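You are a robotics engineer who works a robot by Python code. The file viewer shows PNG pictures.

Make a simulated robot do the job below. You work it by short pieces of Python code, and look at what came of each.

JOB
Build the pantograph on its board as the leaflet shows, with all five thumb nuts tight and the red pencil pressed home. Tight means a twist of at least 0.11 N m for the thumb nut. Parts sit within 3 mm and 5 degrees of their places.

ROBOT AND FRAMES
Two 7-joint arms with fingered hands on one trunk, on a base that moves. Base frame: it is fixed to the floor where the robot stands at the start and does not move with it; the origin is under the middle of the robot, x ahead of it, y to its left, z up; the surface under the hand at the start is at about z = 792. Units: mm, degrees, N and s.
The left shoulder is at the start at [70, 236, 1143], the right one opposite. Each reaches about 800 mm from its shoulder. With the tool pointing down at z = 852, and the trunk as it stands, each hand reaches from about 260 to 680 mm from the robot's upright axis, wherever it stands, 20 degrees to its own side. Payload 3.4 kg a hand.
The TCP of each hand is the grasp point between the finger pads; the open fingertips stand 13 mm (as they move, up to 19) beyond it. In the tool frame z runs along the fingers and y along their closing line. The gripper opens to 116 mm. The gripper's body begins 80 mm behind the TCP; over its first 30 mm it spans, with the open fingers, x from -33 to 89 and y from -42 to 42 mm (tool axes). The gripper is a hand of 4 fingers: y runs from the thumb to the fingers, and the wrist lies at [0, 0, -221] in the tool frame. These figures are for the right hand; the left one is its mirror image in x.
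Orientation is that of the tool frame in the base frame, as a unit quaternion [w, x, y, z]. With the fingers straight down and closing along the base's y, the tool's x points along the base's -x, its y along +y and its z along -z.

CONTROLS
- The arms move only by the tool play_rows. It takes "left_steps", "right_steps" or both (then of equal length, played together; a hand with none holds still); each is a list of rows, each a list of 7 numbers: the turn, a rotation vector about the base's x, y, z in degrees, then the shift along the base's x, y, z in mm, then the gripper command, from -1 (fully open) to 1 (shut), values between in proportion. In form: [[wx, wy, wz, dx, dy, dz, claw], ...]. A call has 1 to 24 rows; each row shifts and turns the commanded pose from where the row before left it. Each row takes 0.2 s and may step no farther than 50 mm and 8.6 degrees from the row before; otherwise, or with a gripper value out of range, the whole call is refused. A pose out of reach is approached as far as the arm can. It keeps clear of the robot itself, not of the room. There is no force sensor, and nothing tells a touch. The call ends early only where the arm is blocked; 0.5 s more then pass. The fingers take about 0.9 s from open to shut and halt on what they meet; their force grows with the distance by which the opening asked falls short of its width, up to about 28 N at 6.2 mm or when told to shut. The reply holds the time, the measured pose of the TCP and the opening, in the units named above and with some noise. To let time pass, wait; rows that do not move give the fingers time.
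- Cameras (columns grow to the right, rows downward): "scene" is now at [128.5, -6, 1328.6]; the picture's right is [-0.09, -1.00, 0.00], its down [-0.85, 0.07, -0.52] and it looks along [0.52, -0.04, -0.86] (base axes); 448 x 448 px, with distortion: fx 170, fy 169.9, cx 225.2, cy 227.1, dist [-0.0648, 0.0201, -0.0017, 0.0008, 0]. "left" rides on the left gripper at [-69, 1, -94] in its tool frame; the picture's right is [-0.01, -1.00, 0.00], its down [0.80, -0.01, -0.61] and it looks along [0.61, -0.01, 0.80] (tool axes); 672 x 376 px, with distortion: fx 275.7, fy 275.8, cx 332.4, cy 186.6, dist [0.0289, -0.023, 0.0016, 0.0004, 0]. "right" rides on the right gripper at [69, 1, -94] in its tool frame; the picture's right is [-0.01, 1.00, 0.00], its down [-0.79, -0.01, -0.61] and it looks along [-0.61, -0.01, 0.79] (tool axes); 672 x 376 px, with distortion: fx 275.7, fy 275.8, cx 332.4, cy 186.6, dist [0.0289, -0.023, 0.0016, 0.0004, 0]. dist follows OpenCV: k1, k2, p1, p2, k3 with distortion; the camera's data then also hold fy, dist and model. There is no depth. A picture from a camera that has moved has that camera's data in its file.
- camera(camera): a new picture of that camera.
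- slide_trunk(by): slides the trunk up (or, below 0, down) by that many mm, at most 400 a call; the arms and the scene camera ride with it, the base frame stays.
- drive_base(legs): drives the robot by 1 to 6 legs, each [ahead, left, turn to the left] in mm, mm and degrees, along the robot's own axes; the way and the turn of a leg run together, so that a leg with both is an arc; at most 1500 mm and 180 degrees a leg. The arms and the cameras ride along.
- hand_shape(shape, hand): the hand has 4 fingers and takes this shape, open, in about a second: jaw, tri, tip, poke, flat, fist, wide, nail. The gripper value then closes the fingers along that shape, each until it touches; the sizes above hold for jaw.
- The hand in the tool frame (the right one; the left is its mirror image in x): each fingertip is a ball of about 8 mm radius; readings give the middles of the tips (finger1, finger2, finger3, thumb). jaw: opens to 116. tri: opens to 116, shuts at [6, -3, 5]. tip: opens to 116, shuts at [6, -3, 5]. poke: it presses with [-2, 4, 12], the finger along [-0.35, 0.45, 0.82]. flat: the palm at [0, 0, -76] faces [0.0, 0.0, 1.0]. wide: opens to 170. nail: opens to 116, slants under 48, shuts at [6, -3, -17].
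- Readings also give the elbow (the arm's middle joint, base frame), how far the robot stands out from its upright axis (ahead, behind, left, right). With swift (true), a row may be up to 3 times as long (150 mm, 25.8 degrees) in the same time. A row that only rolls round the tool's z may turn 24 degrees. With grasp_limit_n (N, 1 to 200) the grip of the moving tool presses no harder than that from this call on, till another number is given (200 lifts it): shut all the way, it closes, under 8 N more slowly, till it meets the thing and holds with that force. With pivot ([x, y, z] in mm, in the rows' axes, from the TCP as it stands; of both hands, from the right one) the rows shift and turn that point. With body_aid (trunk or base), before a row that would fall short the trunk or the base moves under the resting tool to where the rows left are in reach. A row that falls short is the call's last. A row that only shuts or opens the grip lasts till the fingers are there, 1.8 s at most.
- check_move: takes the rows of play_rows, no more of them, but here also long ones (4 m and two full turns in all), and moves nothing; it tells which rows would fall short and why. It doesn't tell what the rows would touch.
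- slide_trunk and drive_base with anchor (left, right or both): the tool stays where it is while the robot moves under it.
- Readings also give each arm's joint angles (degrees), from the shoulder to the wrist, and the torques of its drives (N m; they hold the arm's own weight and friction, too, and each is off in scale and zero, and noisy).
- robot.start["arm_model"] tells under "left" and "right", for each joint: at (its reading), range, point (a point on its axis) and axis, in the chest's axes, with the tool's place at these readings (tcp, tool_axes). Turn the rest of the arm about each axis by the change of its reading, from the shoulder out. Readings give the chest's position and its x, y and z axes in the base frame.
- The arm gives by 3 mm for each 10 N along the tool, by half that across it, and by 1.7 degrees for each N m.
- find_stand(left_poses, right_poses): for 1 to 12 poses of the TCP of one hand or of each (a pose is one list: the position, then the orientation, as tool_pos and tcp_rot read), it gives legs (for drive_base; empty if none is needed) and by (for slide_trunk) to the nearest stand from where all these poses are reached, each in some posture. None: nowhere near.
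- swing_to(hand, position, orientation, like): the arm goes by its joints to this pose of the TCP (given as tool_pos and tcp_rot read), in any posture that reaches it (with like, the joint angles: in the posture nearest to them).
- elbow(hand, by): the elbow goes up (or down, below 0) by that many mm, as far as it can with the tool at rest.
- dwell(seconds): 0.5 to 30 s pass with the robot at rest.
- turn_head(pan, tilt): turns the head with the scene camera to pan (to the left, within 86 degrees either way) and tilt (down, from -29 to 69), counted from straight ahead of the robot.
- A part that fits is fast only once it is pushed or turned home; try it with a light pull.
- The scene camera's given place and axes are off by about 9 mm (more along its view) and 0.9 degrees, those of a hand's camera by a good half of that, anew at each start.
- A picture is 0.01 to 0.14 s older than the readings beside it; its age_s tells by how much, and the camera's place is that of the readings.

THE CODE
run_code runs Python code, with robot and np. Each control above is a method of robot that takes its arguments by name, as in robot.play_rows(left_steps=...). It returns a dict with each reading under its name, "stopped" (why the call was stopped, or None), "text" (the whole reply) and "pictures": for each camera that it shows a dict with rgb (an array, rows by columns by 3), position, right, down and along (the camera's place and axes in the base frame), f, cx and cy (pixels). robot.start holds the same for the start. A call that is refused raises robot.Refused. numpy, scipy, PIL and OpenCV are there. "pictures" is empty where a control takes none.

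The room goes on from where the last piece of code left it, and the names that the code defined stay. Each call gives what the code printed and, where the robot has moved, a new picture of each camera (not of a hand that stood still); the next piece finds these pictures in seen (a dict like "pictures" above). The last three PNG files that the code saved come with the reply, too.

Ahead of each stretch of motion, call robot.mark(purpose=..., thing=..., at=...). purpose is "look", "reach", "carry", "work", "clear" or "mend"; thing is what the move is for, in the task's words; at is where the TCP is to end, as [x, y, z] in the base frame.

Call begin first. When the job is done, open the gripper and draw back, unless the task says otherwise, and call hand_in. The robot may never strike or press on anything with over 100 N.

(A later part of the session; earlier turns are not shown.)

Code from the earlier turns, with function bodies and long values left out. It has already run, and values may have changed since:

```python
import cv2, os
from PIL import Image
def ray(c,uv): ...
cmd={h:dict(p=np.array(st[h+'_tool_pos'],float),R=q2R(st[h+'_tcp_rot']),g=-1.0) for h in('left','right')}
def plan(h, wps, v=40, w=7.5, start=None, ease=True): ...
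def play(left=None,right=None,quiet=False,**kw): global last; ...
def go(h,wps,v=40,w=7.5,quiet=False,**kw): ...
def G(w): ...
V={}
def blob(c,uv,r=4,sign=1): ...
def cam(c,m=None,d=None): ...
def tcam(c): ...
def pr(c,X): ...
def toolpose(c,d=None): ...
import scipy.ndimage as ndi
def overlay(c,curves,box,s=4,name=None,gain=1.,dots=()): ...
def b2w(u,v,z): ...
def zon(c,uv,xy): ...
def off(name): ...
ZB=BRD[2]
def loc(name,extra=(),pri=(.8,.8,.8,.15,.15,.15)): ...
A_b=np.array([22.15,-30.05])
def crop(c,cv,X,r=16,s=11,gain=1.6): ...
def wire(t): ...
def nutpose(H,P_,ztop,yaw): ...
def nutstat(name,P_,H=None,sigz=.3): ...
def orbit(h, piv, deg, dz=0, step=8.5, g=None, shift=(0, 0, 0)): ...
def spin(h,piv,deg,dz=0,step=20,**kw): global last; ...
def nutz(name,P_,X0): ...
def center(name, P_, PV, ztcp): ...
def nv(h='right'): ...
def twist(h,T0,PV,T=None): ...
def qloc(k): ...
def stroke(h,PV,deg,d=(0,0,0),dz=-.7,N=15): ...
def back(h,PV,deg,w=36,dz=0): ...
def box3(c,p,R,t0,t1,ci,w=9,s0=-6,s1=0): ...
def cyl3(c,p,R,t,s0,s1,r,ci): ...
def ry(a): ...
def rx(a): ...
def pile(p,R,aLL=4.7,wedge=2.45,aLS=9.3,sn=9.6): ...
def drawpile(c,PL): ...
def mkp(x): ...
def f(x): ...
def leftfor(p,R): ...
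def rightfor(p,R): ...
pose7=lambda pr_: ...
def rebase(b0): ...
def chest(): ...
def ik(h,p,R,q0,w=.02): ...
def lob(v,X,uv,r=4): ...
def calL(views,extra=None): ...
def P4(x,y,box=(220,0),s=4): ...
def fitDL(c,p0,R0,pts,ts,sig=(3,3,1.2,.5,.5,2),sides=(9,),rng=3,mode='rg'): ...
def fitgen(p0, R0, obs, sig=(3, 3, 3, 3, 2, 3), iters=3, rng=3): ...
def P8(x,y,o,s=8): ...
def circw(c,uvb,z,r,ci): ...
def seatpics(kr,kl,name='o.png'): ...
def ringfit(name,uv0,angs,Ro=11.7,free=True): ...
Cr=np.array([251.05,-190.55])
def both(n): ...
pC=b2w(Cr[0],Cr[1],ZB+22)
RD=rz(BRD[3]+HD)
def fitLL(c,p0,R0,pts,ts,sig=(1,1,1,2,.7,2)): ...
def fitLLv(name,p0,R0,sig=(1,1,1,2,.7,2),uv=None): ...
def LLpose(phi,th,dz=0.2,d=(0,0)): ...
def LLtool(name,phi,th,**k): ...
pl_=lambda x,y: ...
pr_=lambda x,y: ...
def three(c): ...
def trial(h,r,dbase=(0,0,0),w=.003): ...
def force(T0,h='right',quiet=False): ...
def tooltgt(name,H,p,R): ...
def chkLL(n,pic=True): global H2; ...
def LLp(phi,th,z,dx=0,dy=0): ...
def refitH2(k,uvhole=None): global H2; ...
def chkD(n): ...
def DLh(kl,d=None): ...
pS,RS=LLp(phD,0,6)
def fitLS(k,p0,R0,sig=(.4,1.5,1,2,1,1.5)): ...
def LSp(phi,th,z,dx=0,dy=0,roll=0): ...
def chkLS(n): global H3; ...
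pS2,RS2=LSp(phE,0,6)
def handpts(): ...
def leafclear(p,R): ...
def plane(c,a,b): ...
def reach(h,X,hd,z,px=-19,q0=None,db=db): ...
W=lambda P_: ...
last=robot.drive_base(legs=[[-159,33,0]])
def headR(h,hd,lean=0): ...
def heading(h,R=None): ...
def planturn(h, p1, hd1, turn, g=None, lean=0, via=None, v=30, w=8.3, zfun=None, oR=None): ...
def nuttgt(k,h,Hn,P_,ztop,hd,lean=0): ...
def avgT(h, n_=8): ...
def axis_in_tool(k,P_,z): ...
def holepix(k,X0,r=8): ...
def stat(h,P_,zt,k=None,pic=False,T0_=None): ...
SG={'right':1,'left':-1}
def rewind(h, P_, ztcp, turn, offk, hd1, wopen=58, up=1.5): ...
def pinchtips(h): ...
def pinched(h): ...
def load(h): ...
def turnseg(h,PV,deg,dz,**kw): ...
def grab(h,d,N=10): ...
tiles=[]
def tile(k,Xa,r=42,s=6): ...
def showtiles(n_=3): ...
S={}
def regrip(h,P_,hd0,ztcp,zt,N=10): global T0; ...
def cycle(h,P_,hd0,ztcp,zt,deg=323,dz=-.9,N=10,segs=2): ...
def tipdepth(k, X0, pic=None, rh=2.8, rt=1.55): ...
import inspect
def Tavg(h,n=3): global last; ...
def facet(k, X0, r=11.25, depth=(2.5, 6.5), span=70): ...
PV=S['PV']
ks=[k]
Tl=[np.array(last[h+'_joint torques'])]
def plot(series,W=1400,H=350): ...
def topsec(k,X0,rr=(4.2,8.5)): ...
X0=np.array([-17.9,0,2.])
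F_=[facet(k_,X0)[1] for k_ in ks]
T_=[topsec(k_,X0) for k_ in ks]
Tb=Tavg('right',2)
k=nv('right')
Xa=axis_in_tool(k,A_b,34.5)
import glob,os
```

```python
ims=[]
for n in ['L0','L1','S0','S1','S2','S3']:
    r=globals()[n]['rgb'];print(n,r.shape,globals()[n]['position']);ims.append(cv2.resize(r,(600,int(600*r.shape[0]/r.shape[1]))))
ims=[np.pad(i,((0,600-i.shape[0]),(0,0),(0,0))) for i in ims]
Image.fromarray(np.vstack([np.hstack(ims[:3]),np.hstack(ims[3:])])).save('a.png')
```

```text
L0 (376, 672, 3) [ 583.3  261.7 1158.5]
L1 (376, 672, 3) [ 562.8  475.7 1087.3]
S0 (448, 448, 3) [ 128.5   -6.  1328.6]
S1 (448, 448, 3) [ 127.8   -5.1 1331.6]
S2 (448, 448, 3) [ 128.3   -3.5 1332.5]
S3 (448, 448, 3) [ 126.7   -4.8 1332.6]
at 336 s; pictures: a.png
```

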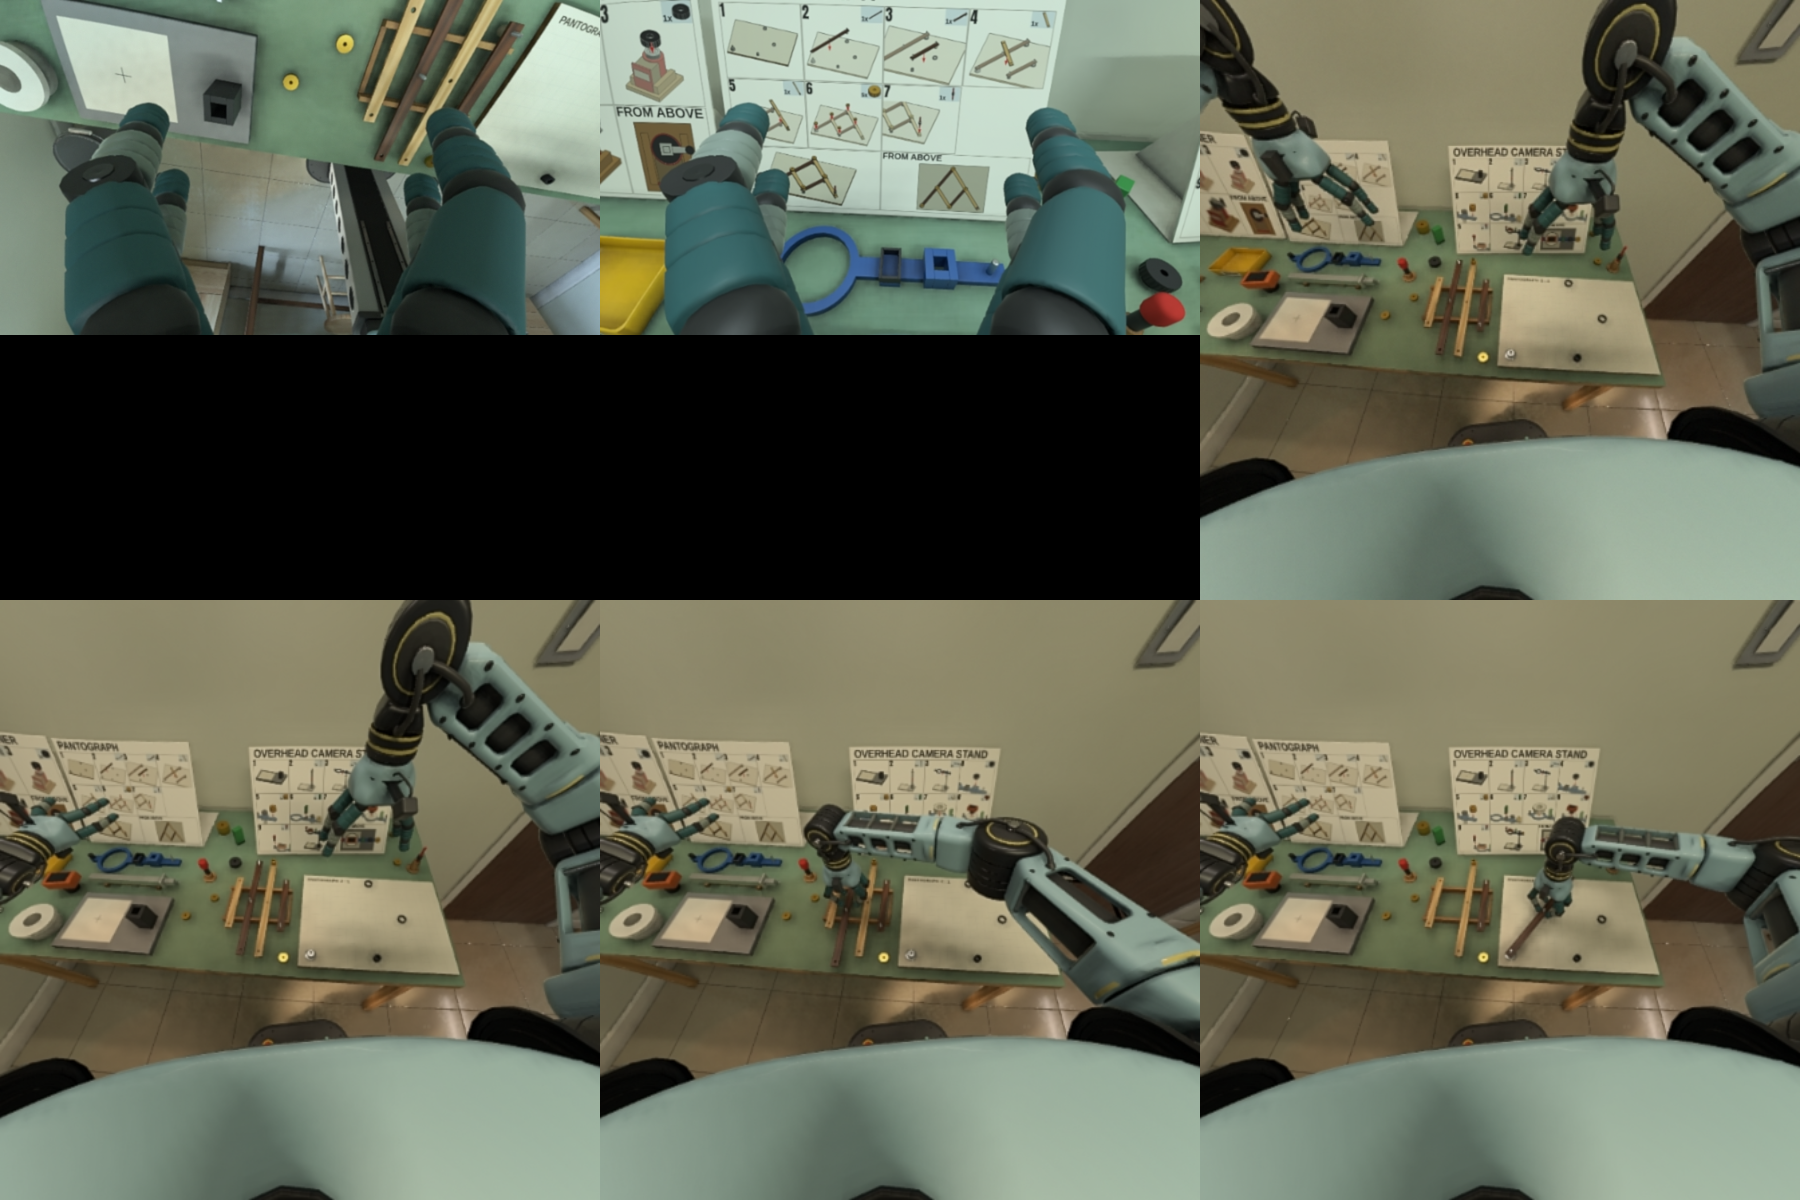

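```python
h='right';S['off']=off(k);o,oR=S['off'];print(o,heading(h))
R1=headR(h,108);p1=b2w(Cr[0],Cr[1],ZB+56)-R1.apply([-18.7,0,0])+o
z0=cmd[h]['p'][2];zt=p1[2]
turn=(108-heading(h))%360;print(turn,p1)
up=plan(h,[(cmd[h]['p']+[0,0,16],None,G(40))],16)
st=dict(cmd[h]);cmd[h]=dict(p=st['p']+[0,0,16],R=st['R'],g=G(40))
rows=planturn(h,p1,108,turn,g=G(36),oR=oR,zfun=lambda f:(z0+16)+(zt-z0-16)*f+22*np.sin(np.pi*f)**.7)
cmd[h]=st
rows=up+rows;print(len(rows))
print(robot.check_move(right_steps=rows[:24])['text'][:400])
robot.mark(purpose='reach',thing='thumb nut',at=[float(x) for x in p1-o])
play(right=rows)
k=nv(h);loc(k);print(last['right_joint angles']);Xa=axis_in_tool(k,Cr,41);print(Xa,tipdepth(k,Xa))
Image.fromarray(crop(tcam(k),[pr(tcam(k),Xa)],Xa,r=50,s=9,gain=1.5)).save('b.png')
```

```text
[-2.97 -1.79 -7.91] -172.3316200448612
280.3316200448612 [ 506.29 -233.82  839.16]
35
every row is in reach
right fingertips at the last pose, as now bent (base frame): [[475.0, -201.0, 860.0], [439.0, -212.0, 861.0], [423.0, -163.0, 861.0], [460.0, -151.0, 861.0]]
right t 344.0 pos [ 510.4 -231.5  846.2] err [4.11 2.32 7.04] rerr [-0.07  0.14  0.43] w 38.2 J [  81.2   33.8  -85.6   77.6  -97.2   87.6 -154.5] T [14.29, 0.77, 7.39, 0.38, 0.01, 0.02, 0.01] stop None
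r218 grid 14 d [-0.87  1.19  0.52  0.09 -0.02 -0.06] rms 0.3 sd [0.16 0.19 0.33 0.11 0.12 0.06]
[81.2, 33.8, -85.6, 77.6, -97.2, 87.6, -154.5]
[-19.76  -0.73  14.62] (2.8, array([328.68, 192.7 ]), (8.7, 10.6), array([-19.67,  -1.14,  14.62]))
at 344 s; pictures: scene, right, b.png
```

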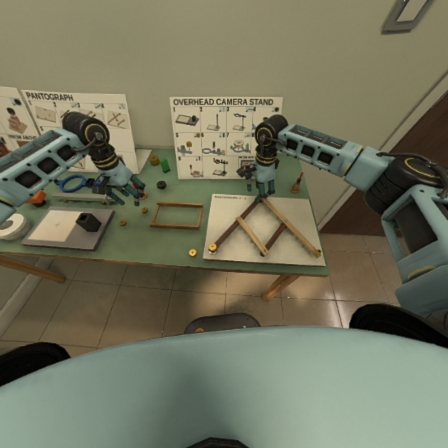

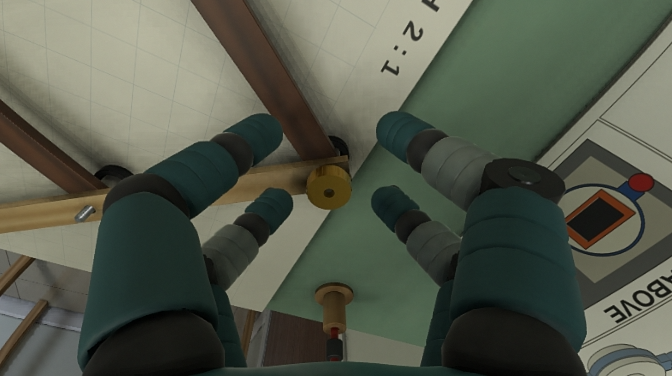

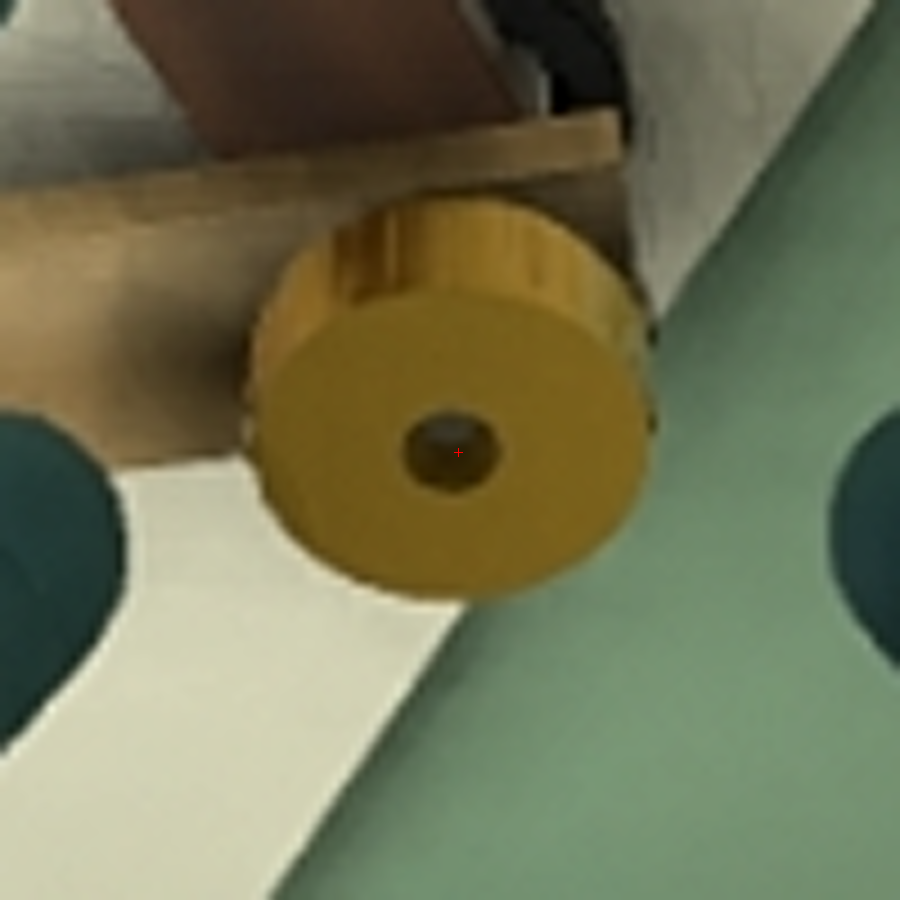

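```python
def lowerto(h,k,P_,ztcp,hd,Xn=None,g=33,v=7):
    # bring the pinch pair over the stud P_ (or over the tool point Xn seen in view k) at TCP height ztcp
    o,oR=off(k);R1=headR(h,hd);px=-18.7*SG[h];tp,tR=toolpose(V[k])
    W=b2w(P_[0],P_[1],ZB) if Xn is None else tp+tR.apply(Xn)
    p1=np.r_[W[:2],ZB+ztcp]-R1.apply([px,0,0])+o
    return go(h,[(p1,oR*R1,G(g))],v,6,quiet=True)
Xn=tipdepth(k,Xa)[3]
lowerto(h,k,Cr,43.2,112,Xn)
T0=np.array(last[h+'_joint torques'])
k,Xa,z,hp=stat(h,Cr,41);print(tipdepth(k,Xa));S['off']=off(k);print(S['off'][0])
Image.fromarray(crop(tcam(k),[pr(tcam(k),Xa)],Xa,r=50,s=9,gain=1.5)).save('b.png')
```

```text
r219 grid 16 d [-0.14  0.61  1.09  0.11  0.01  0.03] rms 0.3 sd [0.14 0.14 0.31 0.08 0.12 0.05]
r219 hd 112 J7 -158 axis in tool [-17.48   0.92   1.79] hole px [332.1 206. ] top 40.95 side [-0.37 -0.23] TCP 42.81 
    F [0. 0. 0.] T [0.04, 0.14, 0.09] tips [[-19.0, 25.1, 5.0], [-19.3, -24.5, 4.3]]
(5.0, array([332.22, 205.92]), (8.8, 11.8), array([-17.39,   0.54,   1.79]))
[-3.28 -1.55 -7.15]
at 345 s; pictures: scene, right, b.png
```

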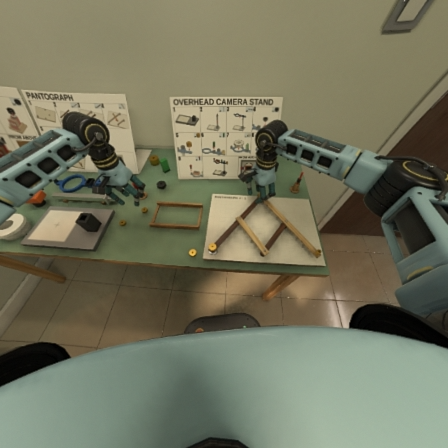

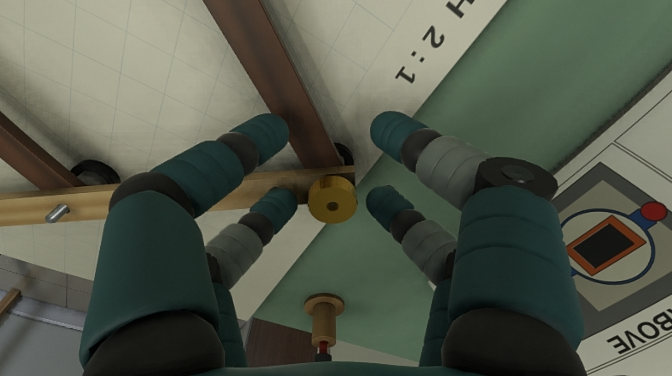

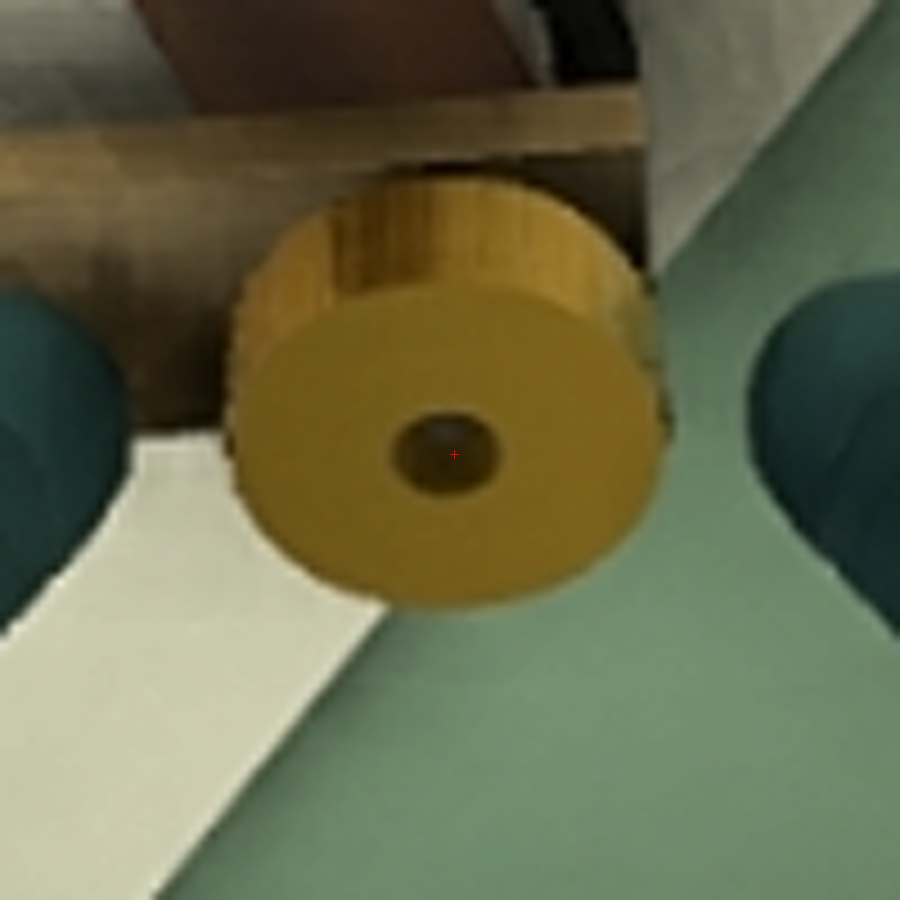

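```python
def pinchat(h,k,Xn,ztcp,N=12):
    tp,tR=toolpose(V[k]);ex=Xn[0]+18.8*SG[h];ey=Xn[1];ez=ztcp-(tp[2]-ZB);d=np.zeros(3);PV=np.array([Xn[0],Xn[1],0.])
    if abs(ex)>3 or abs(ey)>3 or abs(ez)>3: print('  CHECK',ex,ey,ez);return None
    if abs(ex)>1.0: d+=tR.apply([ex*.8,0,0]);PV[0]-=ex*.8
    if abs(ey)>1.0: d+=tR.apply([0,ey*.8,0]);PV[1]-=ey*.8
    d[2]=ez if abs(ez)>.5 else 0
    return PV if grab(h,d,N) else None
def peek(h,P_,zt):
    k=nv(h);loc(k);Xa=axis_in_tool(k,P_,zt);hp=holepix(k,Xa);X=zon(cam(k),hp,b2w(P_[0],P_[1],0));tp,tR=toolpose(V[k]);td=tipdepth(k,Xa)
    print('   ',k,'top %.2f'%(X[2]-ZB),'TCP %.2f'%(tp[2]-ZB),'axis',Xa.round(1),'hole',td[1],td[3].round(1),'tip',td[0],'T567',last[h+'_joint torques'][4:]);tile(k,Xa);return k,X[2]-ZB
robot.mark(purpose='work',thing='thumb nut',at=[float(x) for x in last['right_tool_pos']])
tiles.clear()
PV=pinchat(h,k,tipdepth(k,Xa)[3],42.8,12);print(PV)
if PV is not None:
    for i in range(3):
        ok=turnseg(h,PV,102,-.22);k,z=peek(h,Cr,40.6)
        if not ok or last['right_joint torques'][6]>.2: break
showtiles()
```

```text
pinch [[-19.5, -15.9, 4.3], [-18.6, 17.1, 4.0]] z 42.0 ok
[-18.52   0.54   0.  ]
  seg hd 10 J7 -62 z 44.9 Fz -0.3 dT567 [-0.09 -0.14  0.06] [[-19.5, -15.9, 4.3], [-18.6, 17.1, 4.0]] ok
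r220 grid 41 d [ 0.61  1.35 -0.7   0.   -0.06  0.  ] rms 0.23 sd [0.12 0.16 0.19 0.04 0.06 0.04]
    r220 top 43.31 TCP 43.79 axis [-18.4   0.8   3.1] hole [332.77 208.5 ] [-20.2   0.8   3.1] tip 2.45 T567 [-0.05, 0.0, 0.15]
  seg hd -92 J7 40 z 42.8 Fz 1.6 dT567 [-0.24  0.63  0.11] [[-19.5, -15.9, 4.3], [-18.6, 17.1, 4.0]] ok
r221 grid 35 d [ 0.31 -0.18  0.33 -0.04 -0.01  0.03] rms 0.23 sd [0.1  0.09 0.2  0.07 0.06 0.03]
    r221 top 39.31 TCP 42.68 axis [-17.1   0.1   2.1] hole [332.54 202.17] [-15.4   0.7   2.1] tip 2.25 T567 [-0.2, 0.77, 0.2]
  seg hd 166 J7 146 z 43.4 Fz 1.7 dT567 [ 0.06 -0.03  0.23] [[-20.4, -16.5, 3.5], [-18.7, 16.6, 4.1]] ok
r222 grid 33 d [-0.18  0.01 -0.66 -0.09 -0.01  0.06] rms 0.28 sd [0.09 0.09 0.06 0.04 0.11 0.02]
    r222 top 40.15 TCP 43.01 axis [-19.1   1.1   2.4] hole [330.42 206.58] [-18.3  -0.3   2.4] tip 2.5 T567 [0.1, 0.11, 0.32]
at 356 s; pictures: scene, right, o.png
```

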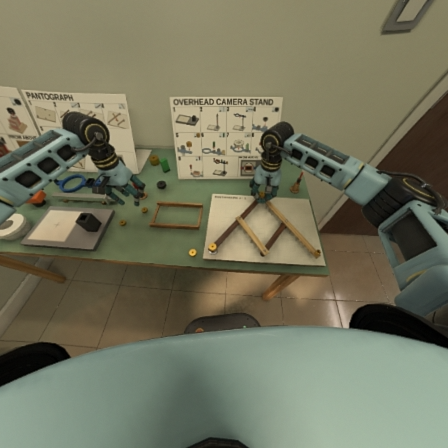

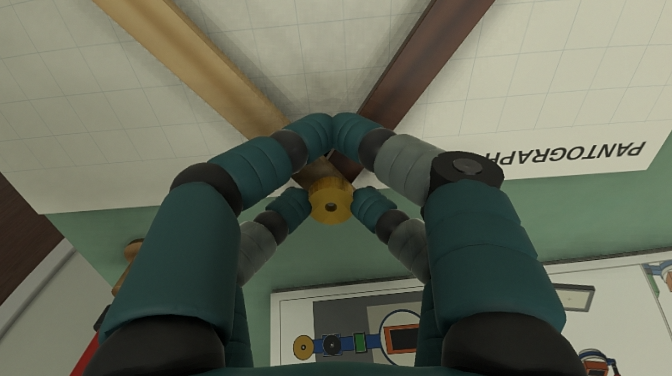

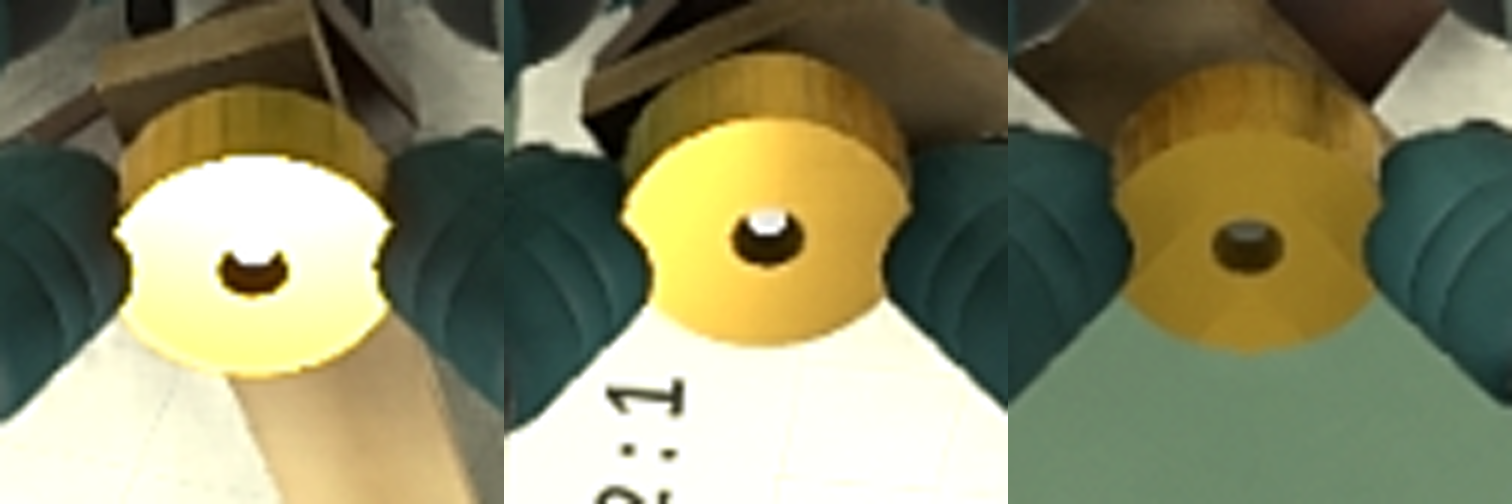

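```python
def finish(h,PV,P_,zt,deg=12,N=18):
    global last
    play(**{h:[[0,0,0,0,0,0,1.0]]+orbit(h,PV,-deg)},quiet=True,grasp_limit_n=N)
    T=Tavg(h,2);print('  J7',last[h+'_joint angles'][6],T.round(2),pinchtips(h),last['stopped']);peek(h,P_,zt);return T
def letgo(h,PV,T,P_,zt,w=36):
    robot.mark(purpose='clear',thing='thumb nut',at=[float(x) for x in last[h+'_tool_pos']])
    play(**{h:[[0,0,0,0,0,0,G(w)]]},quiet=True);Tb=Tavg(h,2);print('  free',Tb.round(2),'twist',twist(h,Tb,PV,T).round(2));return peek(h,P_,zt)
T=finish(h,PV,Cr,40)
if T[6]>.25: k,z=letgo(h,PV,T,Cr,40)
showtiles()
```

```text
J7 159.0 [14.12  3.53  7.88  0.14 -1.2  -0.22  0.22] [[-18.4, -14.9, 4.7], [-18.7, 16.6, 4.1]] None
r223 grid 30 d [ 0.31  0.56  0.57  0.   -0.06 -0.03] rms 0.26 sd [0.1  0.09 0.07 0.05 0.11 0.02]
    r223 top 41.70 TCP 42.62 axis [-21.   -0.    2.5] hole [331.93 212.56] [-22.3   0.3   2.5] tip 2.4 T567 [-1.23, -0.24, 0.22]
at 357 s; pictures: scene, right, o.png
```

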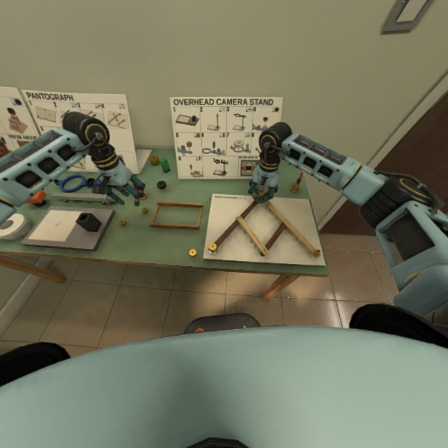

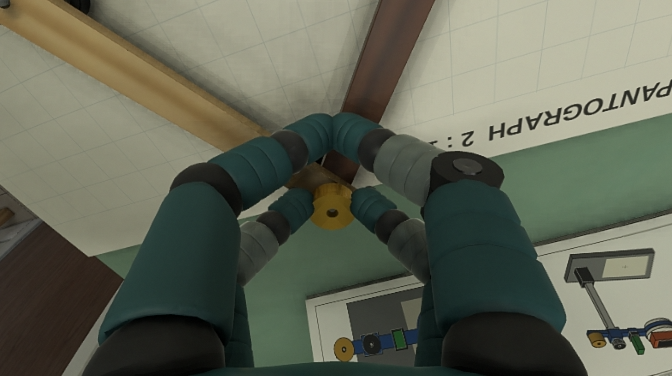

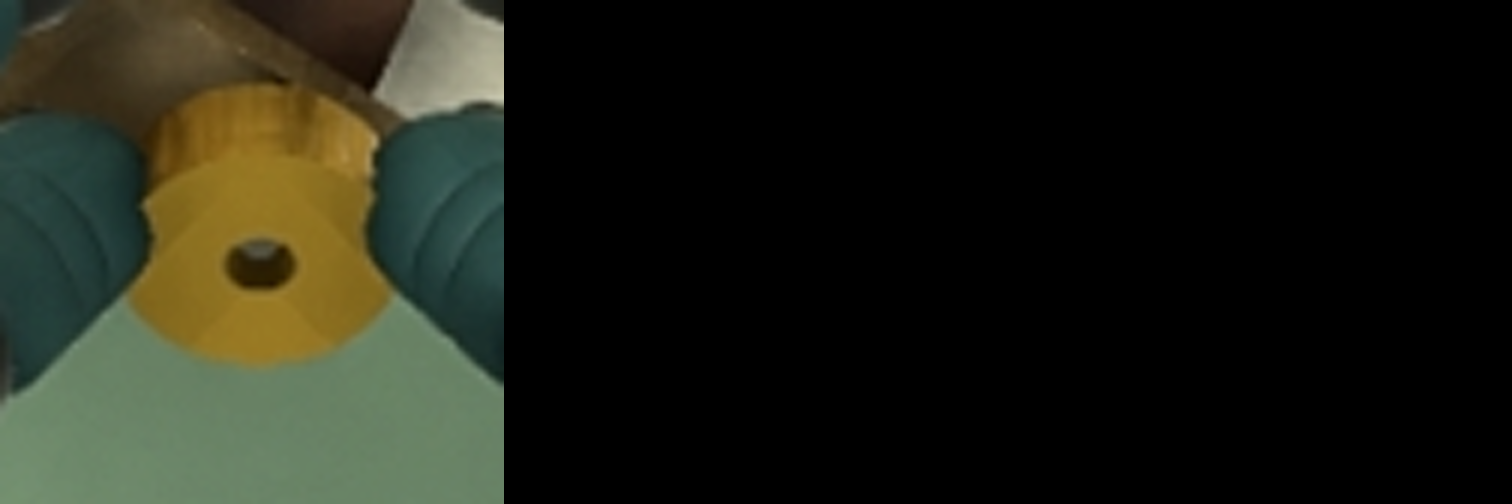

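```python
k,z=letgo(h,PV,T,Cr,40)
print(last['right_joint torques'])
ks=['r222','r223',k]
F_=[facet(k_,np.array([-19,0,2.7]))[1] for k_ in ks]
Image.fromarray(np.vstack([plot(F_),plot([f-ndi.gaussian_filter1d(f,8) for f in F_])])).save('a.png')
showtiles()
```

```text
free [13.82  1.66  7.48  1.34  0.05  0.03  0.07] twist [-4.64  3.25  1.28  0.13]
r224 grid 24 d [-0.18  1.01  0.2  -0.05 -0.03 -0.05] rms 0.28 sd [0.11 0.09 0.08 0.05 0.12 0.02]
    r224 top 41.56 TCP 42.51 axis [-19.5   0.2   2.5] hole [331.54 209.92] [-20.5   0.2   2.5] tip 2.3 T567 [0.07, 0.03, 0.08]
[13.67, 2.19, 7.34, 1.46, 0.07, 0.03, 0.08]
at 359 s; pictures: scene, right, a.png, o.png
```

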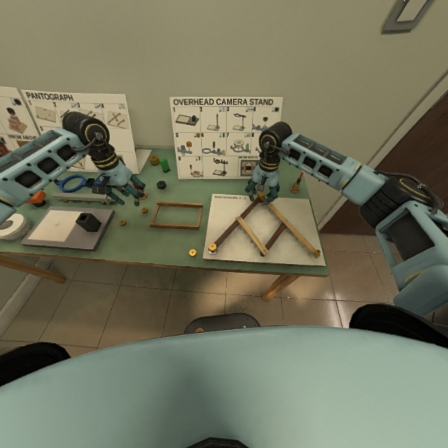

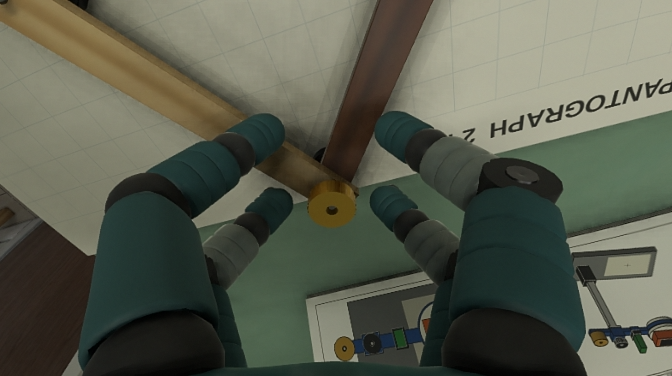

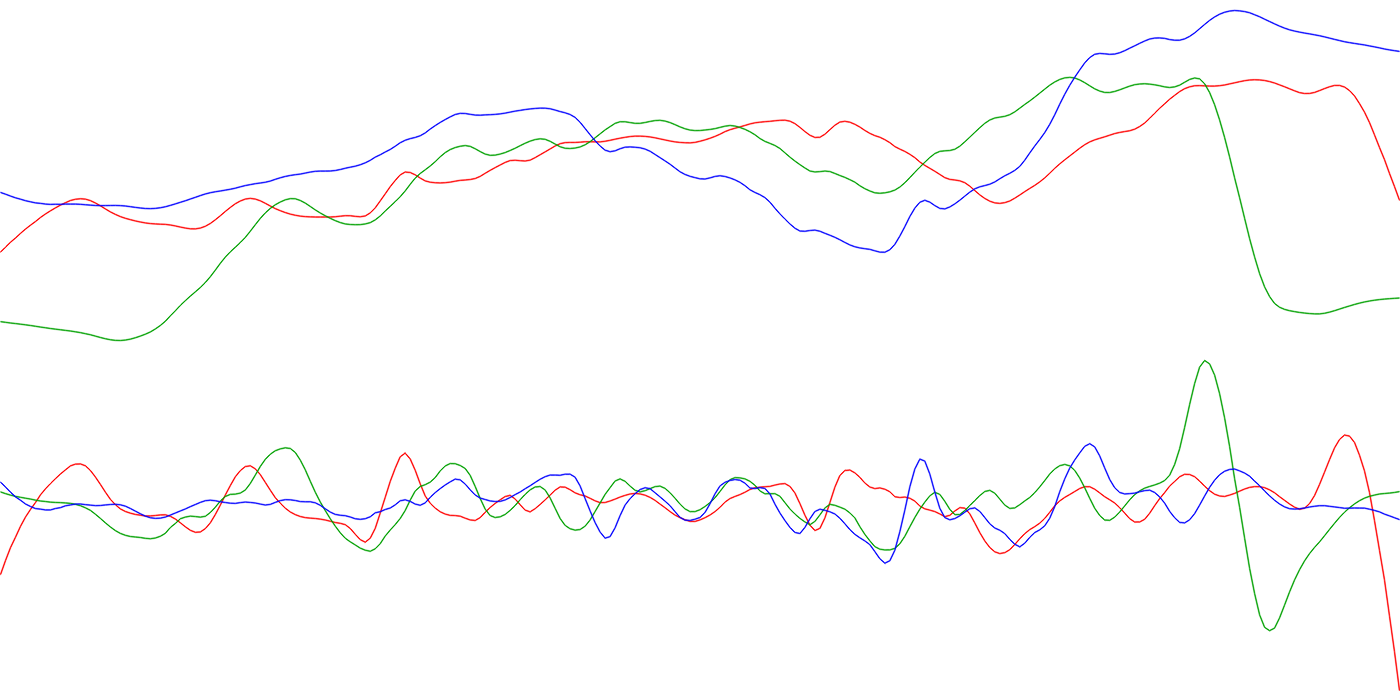

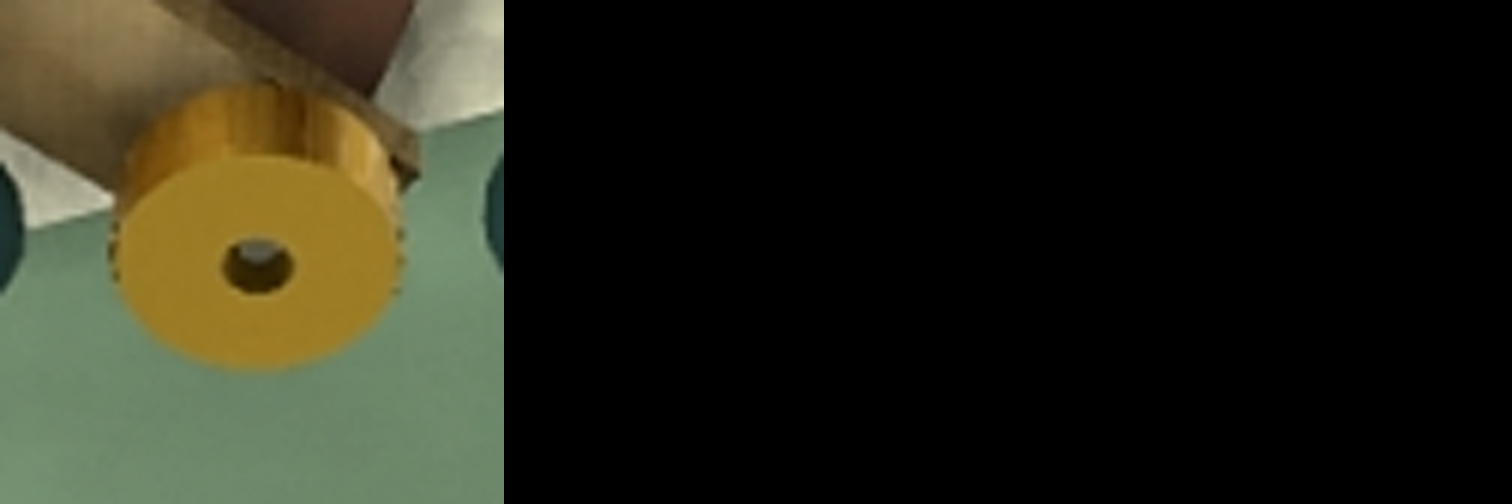

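```python
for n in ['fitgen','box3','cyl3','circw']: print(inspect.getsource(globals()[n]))
print(pC,RD.as_rotvec(degrees=True),pS,RS.as_rotvec(degrees=True),pS2)
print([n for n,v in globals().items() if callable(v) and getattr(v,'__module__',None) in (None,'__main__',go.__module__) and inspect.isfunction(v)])
```

```text
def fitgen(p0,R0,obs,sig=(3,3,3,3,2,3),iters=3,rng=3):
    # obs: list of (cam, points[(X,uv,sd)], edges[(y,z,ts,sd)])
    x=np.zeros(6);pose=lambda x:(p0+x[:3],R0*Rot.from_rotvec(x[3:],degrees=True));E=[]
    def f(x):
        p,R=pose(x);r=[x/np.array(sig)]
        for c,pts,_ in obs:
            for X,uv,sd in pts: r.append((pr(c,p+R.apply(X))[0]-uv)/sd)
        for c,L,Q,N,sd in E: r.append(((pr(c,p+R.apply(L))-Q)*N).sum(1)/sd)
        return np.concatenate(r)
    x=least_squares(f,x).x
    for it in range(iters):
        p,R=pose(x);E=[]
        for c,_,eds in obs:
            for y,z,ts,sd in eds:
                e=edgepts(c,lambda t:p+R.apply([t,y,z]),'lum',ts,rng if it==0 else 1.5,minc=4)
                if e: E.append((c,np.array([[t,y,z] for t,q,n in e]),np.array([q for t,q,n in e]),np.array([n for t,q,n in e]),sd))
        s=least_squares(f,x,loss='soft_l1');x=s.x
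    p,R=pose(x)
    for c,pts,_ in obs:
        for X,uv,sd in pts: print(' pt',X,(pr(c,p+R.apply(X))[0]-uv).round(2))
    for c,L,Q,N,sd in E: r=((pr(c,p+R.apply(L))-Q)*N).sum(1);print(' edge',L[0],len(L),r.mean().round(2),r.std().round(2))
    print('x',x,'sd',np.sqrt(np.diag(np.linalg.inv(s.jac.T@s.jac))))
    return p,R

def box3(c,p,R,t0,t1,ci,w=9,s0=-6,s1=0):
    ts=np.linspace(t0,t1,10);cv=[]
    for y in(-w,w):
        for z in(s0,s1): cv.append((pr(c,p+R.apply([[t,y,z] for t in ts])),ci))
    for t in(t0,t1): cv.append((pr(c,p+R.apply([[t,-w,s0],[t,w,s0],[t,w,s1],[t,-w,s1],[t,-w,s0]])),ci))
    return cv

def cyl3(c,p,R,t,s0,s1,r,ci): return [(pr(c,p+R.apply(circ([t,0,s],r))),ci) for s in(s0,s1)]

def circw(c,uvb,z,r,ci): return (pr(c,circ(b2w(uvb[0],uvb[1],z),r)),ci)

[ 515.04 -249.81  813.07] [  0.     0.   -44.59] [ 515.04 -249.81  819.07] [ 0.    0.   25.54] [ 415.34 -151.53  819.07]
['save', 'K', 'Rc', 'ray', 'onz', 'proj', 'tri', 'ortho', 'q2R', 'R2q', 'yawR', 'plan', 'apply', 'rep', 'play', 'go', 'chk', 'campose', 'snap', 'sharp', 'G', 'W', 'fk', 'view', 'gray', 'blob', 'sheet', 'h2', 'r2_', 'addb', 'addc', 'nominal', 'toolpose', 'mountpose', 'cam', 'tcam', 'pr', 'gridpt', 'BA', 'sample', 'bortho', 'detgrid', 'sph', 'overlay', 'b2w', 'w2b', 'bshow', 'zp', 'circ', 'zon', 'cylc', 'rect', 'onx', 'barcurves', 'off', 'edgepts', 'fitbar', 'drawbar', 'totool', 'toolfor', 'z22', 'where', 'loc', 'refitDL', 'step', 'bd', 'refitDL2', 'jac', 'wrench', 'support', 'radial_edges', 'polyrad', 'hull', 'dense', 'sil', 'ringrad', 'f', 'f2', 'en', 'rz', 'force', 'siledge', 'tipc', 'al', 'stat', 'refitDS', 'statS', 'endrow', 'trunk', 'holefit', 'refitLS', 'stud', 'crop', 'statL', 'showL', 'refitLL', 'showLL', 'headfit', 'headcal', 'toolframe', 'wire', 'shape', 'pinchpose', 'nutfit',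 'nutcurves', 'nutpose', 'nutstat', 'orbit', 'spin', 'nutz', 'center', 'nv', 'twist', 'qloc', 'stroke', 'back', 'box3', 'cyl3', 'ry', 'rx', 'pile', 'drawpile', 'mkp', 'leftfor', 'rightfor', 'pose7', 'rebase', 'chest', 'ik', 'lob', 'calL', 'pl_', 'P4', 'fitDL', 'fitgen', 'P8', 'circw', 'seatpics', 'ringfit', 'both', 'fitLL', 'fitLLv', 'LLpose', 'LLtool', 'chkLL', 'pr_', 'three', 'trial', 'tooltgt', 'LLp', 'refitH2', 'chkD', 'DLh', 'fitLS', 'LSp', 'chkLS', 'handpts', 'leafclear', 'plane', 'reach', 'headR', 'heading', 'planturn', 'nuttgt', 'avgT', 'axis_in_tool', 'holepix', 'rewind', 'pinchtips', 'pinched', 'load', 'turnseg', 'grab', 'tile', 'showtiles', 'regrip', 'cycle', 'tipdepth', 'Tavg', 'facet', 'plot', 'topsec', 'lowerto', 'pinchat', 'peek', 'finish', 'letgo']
at 359 s; pictures: none, as the robot has not moved
```

```python
def model(c,nuts=()):
    cv=box3(c,pC,RD,-290,10,0)+box3(c,pS,RS,-290,10,1)
    cv+=[circw(c,Cr,ZB+z_,11.25,2) for z_ in(40,31.25)]
    return cv
c=cam(k);im=overlay(c,model(c),(60,0,460,240),4,gain=1.6);Image.fromarray(im).save('a.png')
for k_ in ['r220','r221']:
    c=cam(k_);Image.fromarray(overlay(c,model(c),(230,100,430,260),6,gain=1.2)).save(k_+'.png')
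```

```text
code14:14: RuntimeWarning: invalid value encountered in cast
  else: cv2.polylines(im,[np.round(q*16).astype(np.int32)],False,col,1,cv2.LINE_AA,4)
at 359 s; pictures: a.png, r220.png, r221.png
```

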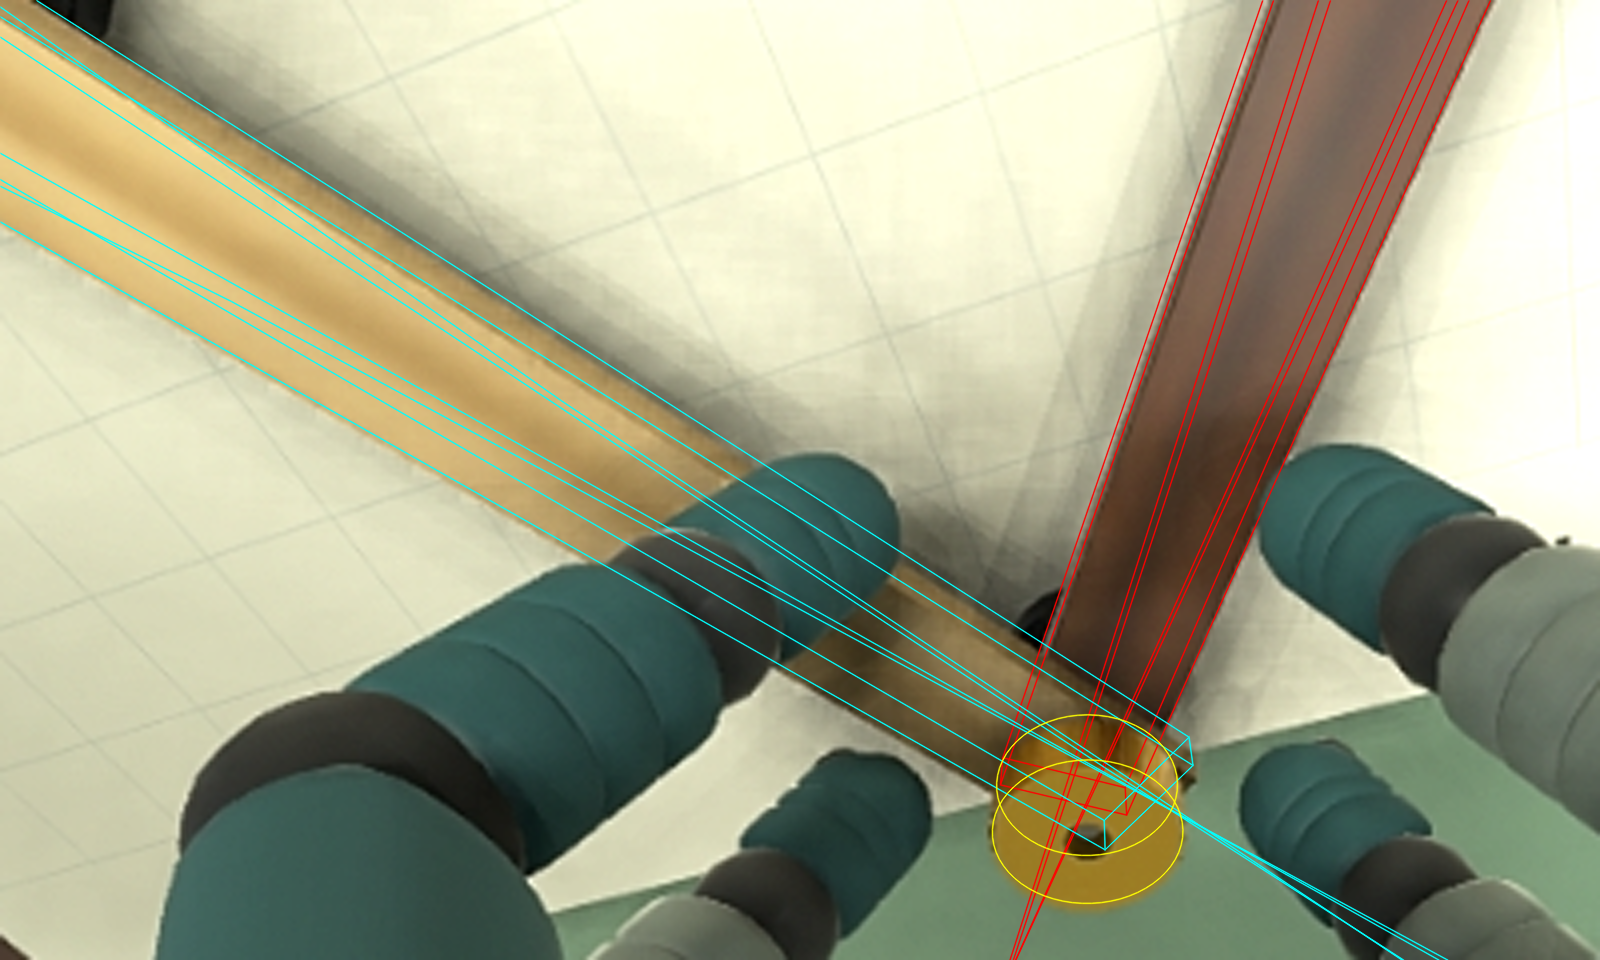

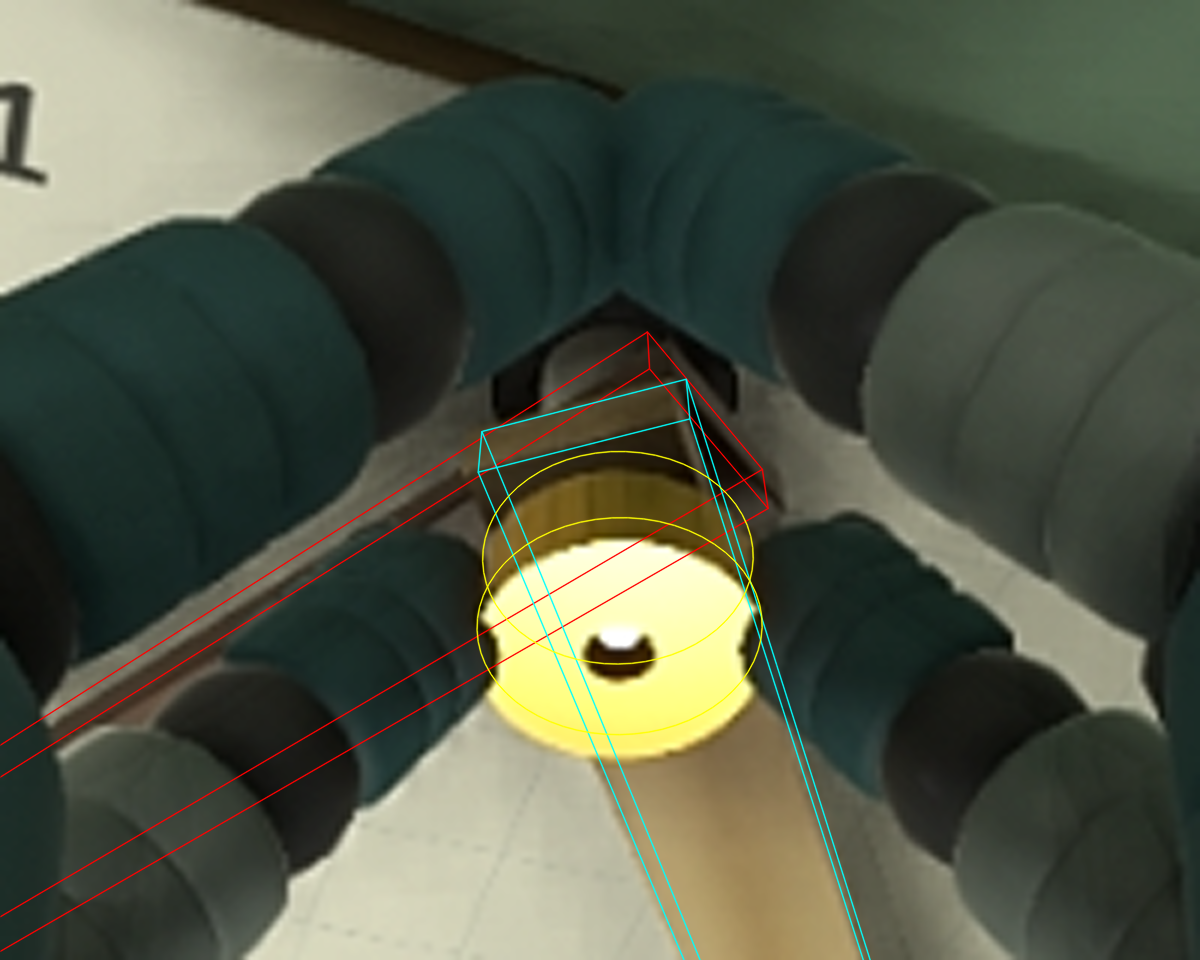

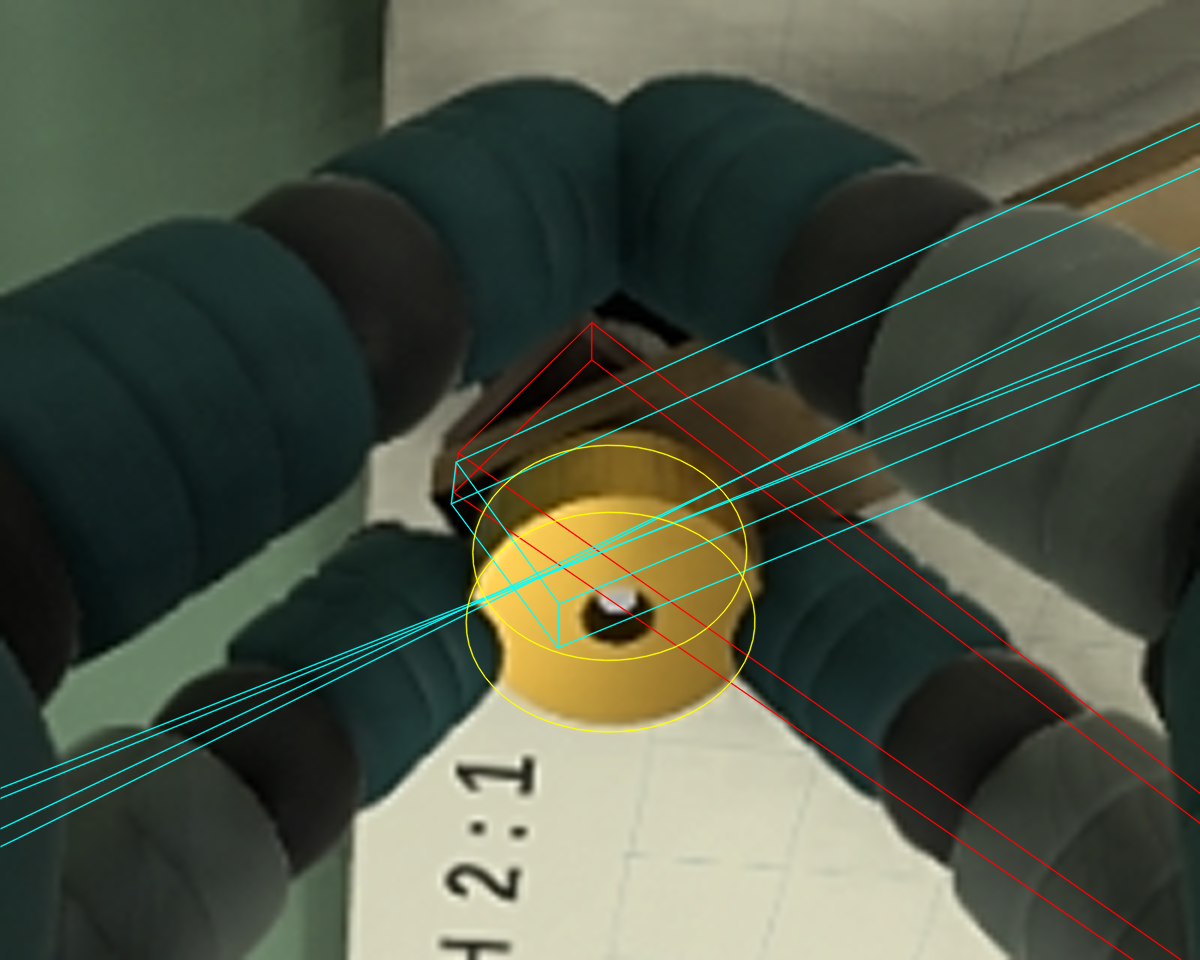

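```python
robot.mark(purpose='work',thing='thumb nut',at=[float(x) for x in last['right_tool_pos']])
T0=np.array(last[h+'_joint torques'])
PV=pinchat(h,k,np.array([-20.8,0.2,2.5]),42.4,18);print(PV)
k1,_=peek(h,Cr,40)
Tl=[]
if PV is not None:
  for i in range(2):
    play(right=orbit(h,PV,-7),quiet=True);T=Tavg(h,2);Tl.append(T);print(last[h+'_joint angles'][6],twist(h,T0,PV,T).round(2),pinchtips(h));k2,_=peek(h,Cr,40)
    if twist(h,T0,PV,T)[3]>.24 or not pinched(h): break
showtiles()
```

```text
pinch [[-19.3, -16.6, 4.3], [-18.9, 14.9, 3.5]] z 40.9 ok
[-19.2   0.2   0. ]
r225 grid 28 d [-1.07  0.04  1.1  -0.06  0.06 -0.01] rms 0.27 sd [0.1  0.09 0.08 0.05 0.11 0.02]
    r225 top 41.40 TCP 42.14 axis [-18.3  -0.    2.1] hole [329.53 208.25] [-19.1  -0.7   2.1] tip 2.3 T567 [0.05, 0.05, 0.0]
165.6 [-0.58  1.22 -1.3   0.07] [[-19.3, -16.6, 4.3], [-18.9, 14.9, 3.5]]
r226 grid 25 d [-0.51  0.18  0.02  0.06 -0.04 -0.  ] rms 0.25 sd [0.11 0.09 0.1  0.05 0.11 0.03]
    r226 top 42.20 TCP 42.69 axis [-17.9   0.2   2.7] hole [329.82 207.95] [-19.4  -0.6   2.7] tip 2.45 T567 [-0.35, 0.12, 0.15]
171.9 [ 0.12 -0.1  -1.56  0.17] [[-19.3, -16.6, 4.3], [-18.9, 14.9, 3.5]]
r227 grid 24 d [-0.45  0.25  0.19  0.04 -0.07 -0.05] rms 0.23 sd [0.12 0.09 0.13 0.06 0.12 0.03]
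    r227 top 41.27 TCP 42.25 axis [-17.5  -0.    2.2] hole [329.6  207.02] [-18.4  -0.7   2.2] tip 2.55 T567 [0.04, 0.07, 0.27]
at 365 s; pictures: scene, right, o.png
```

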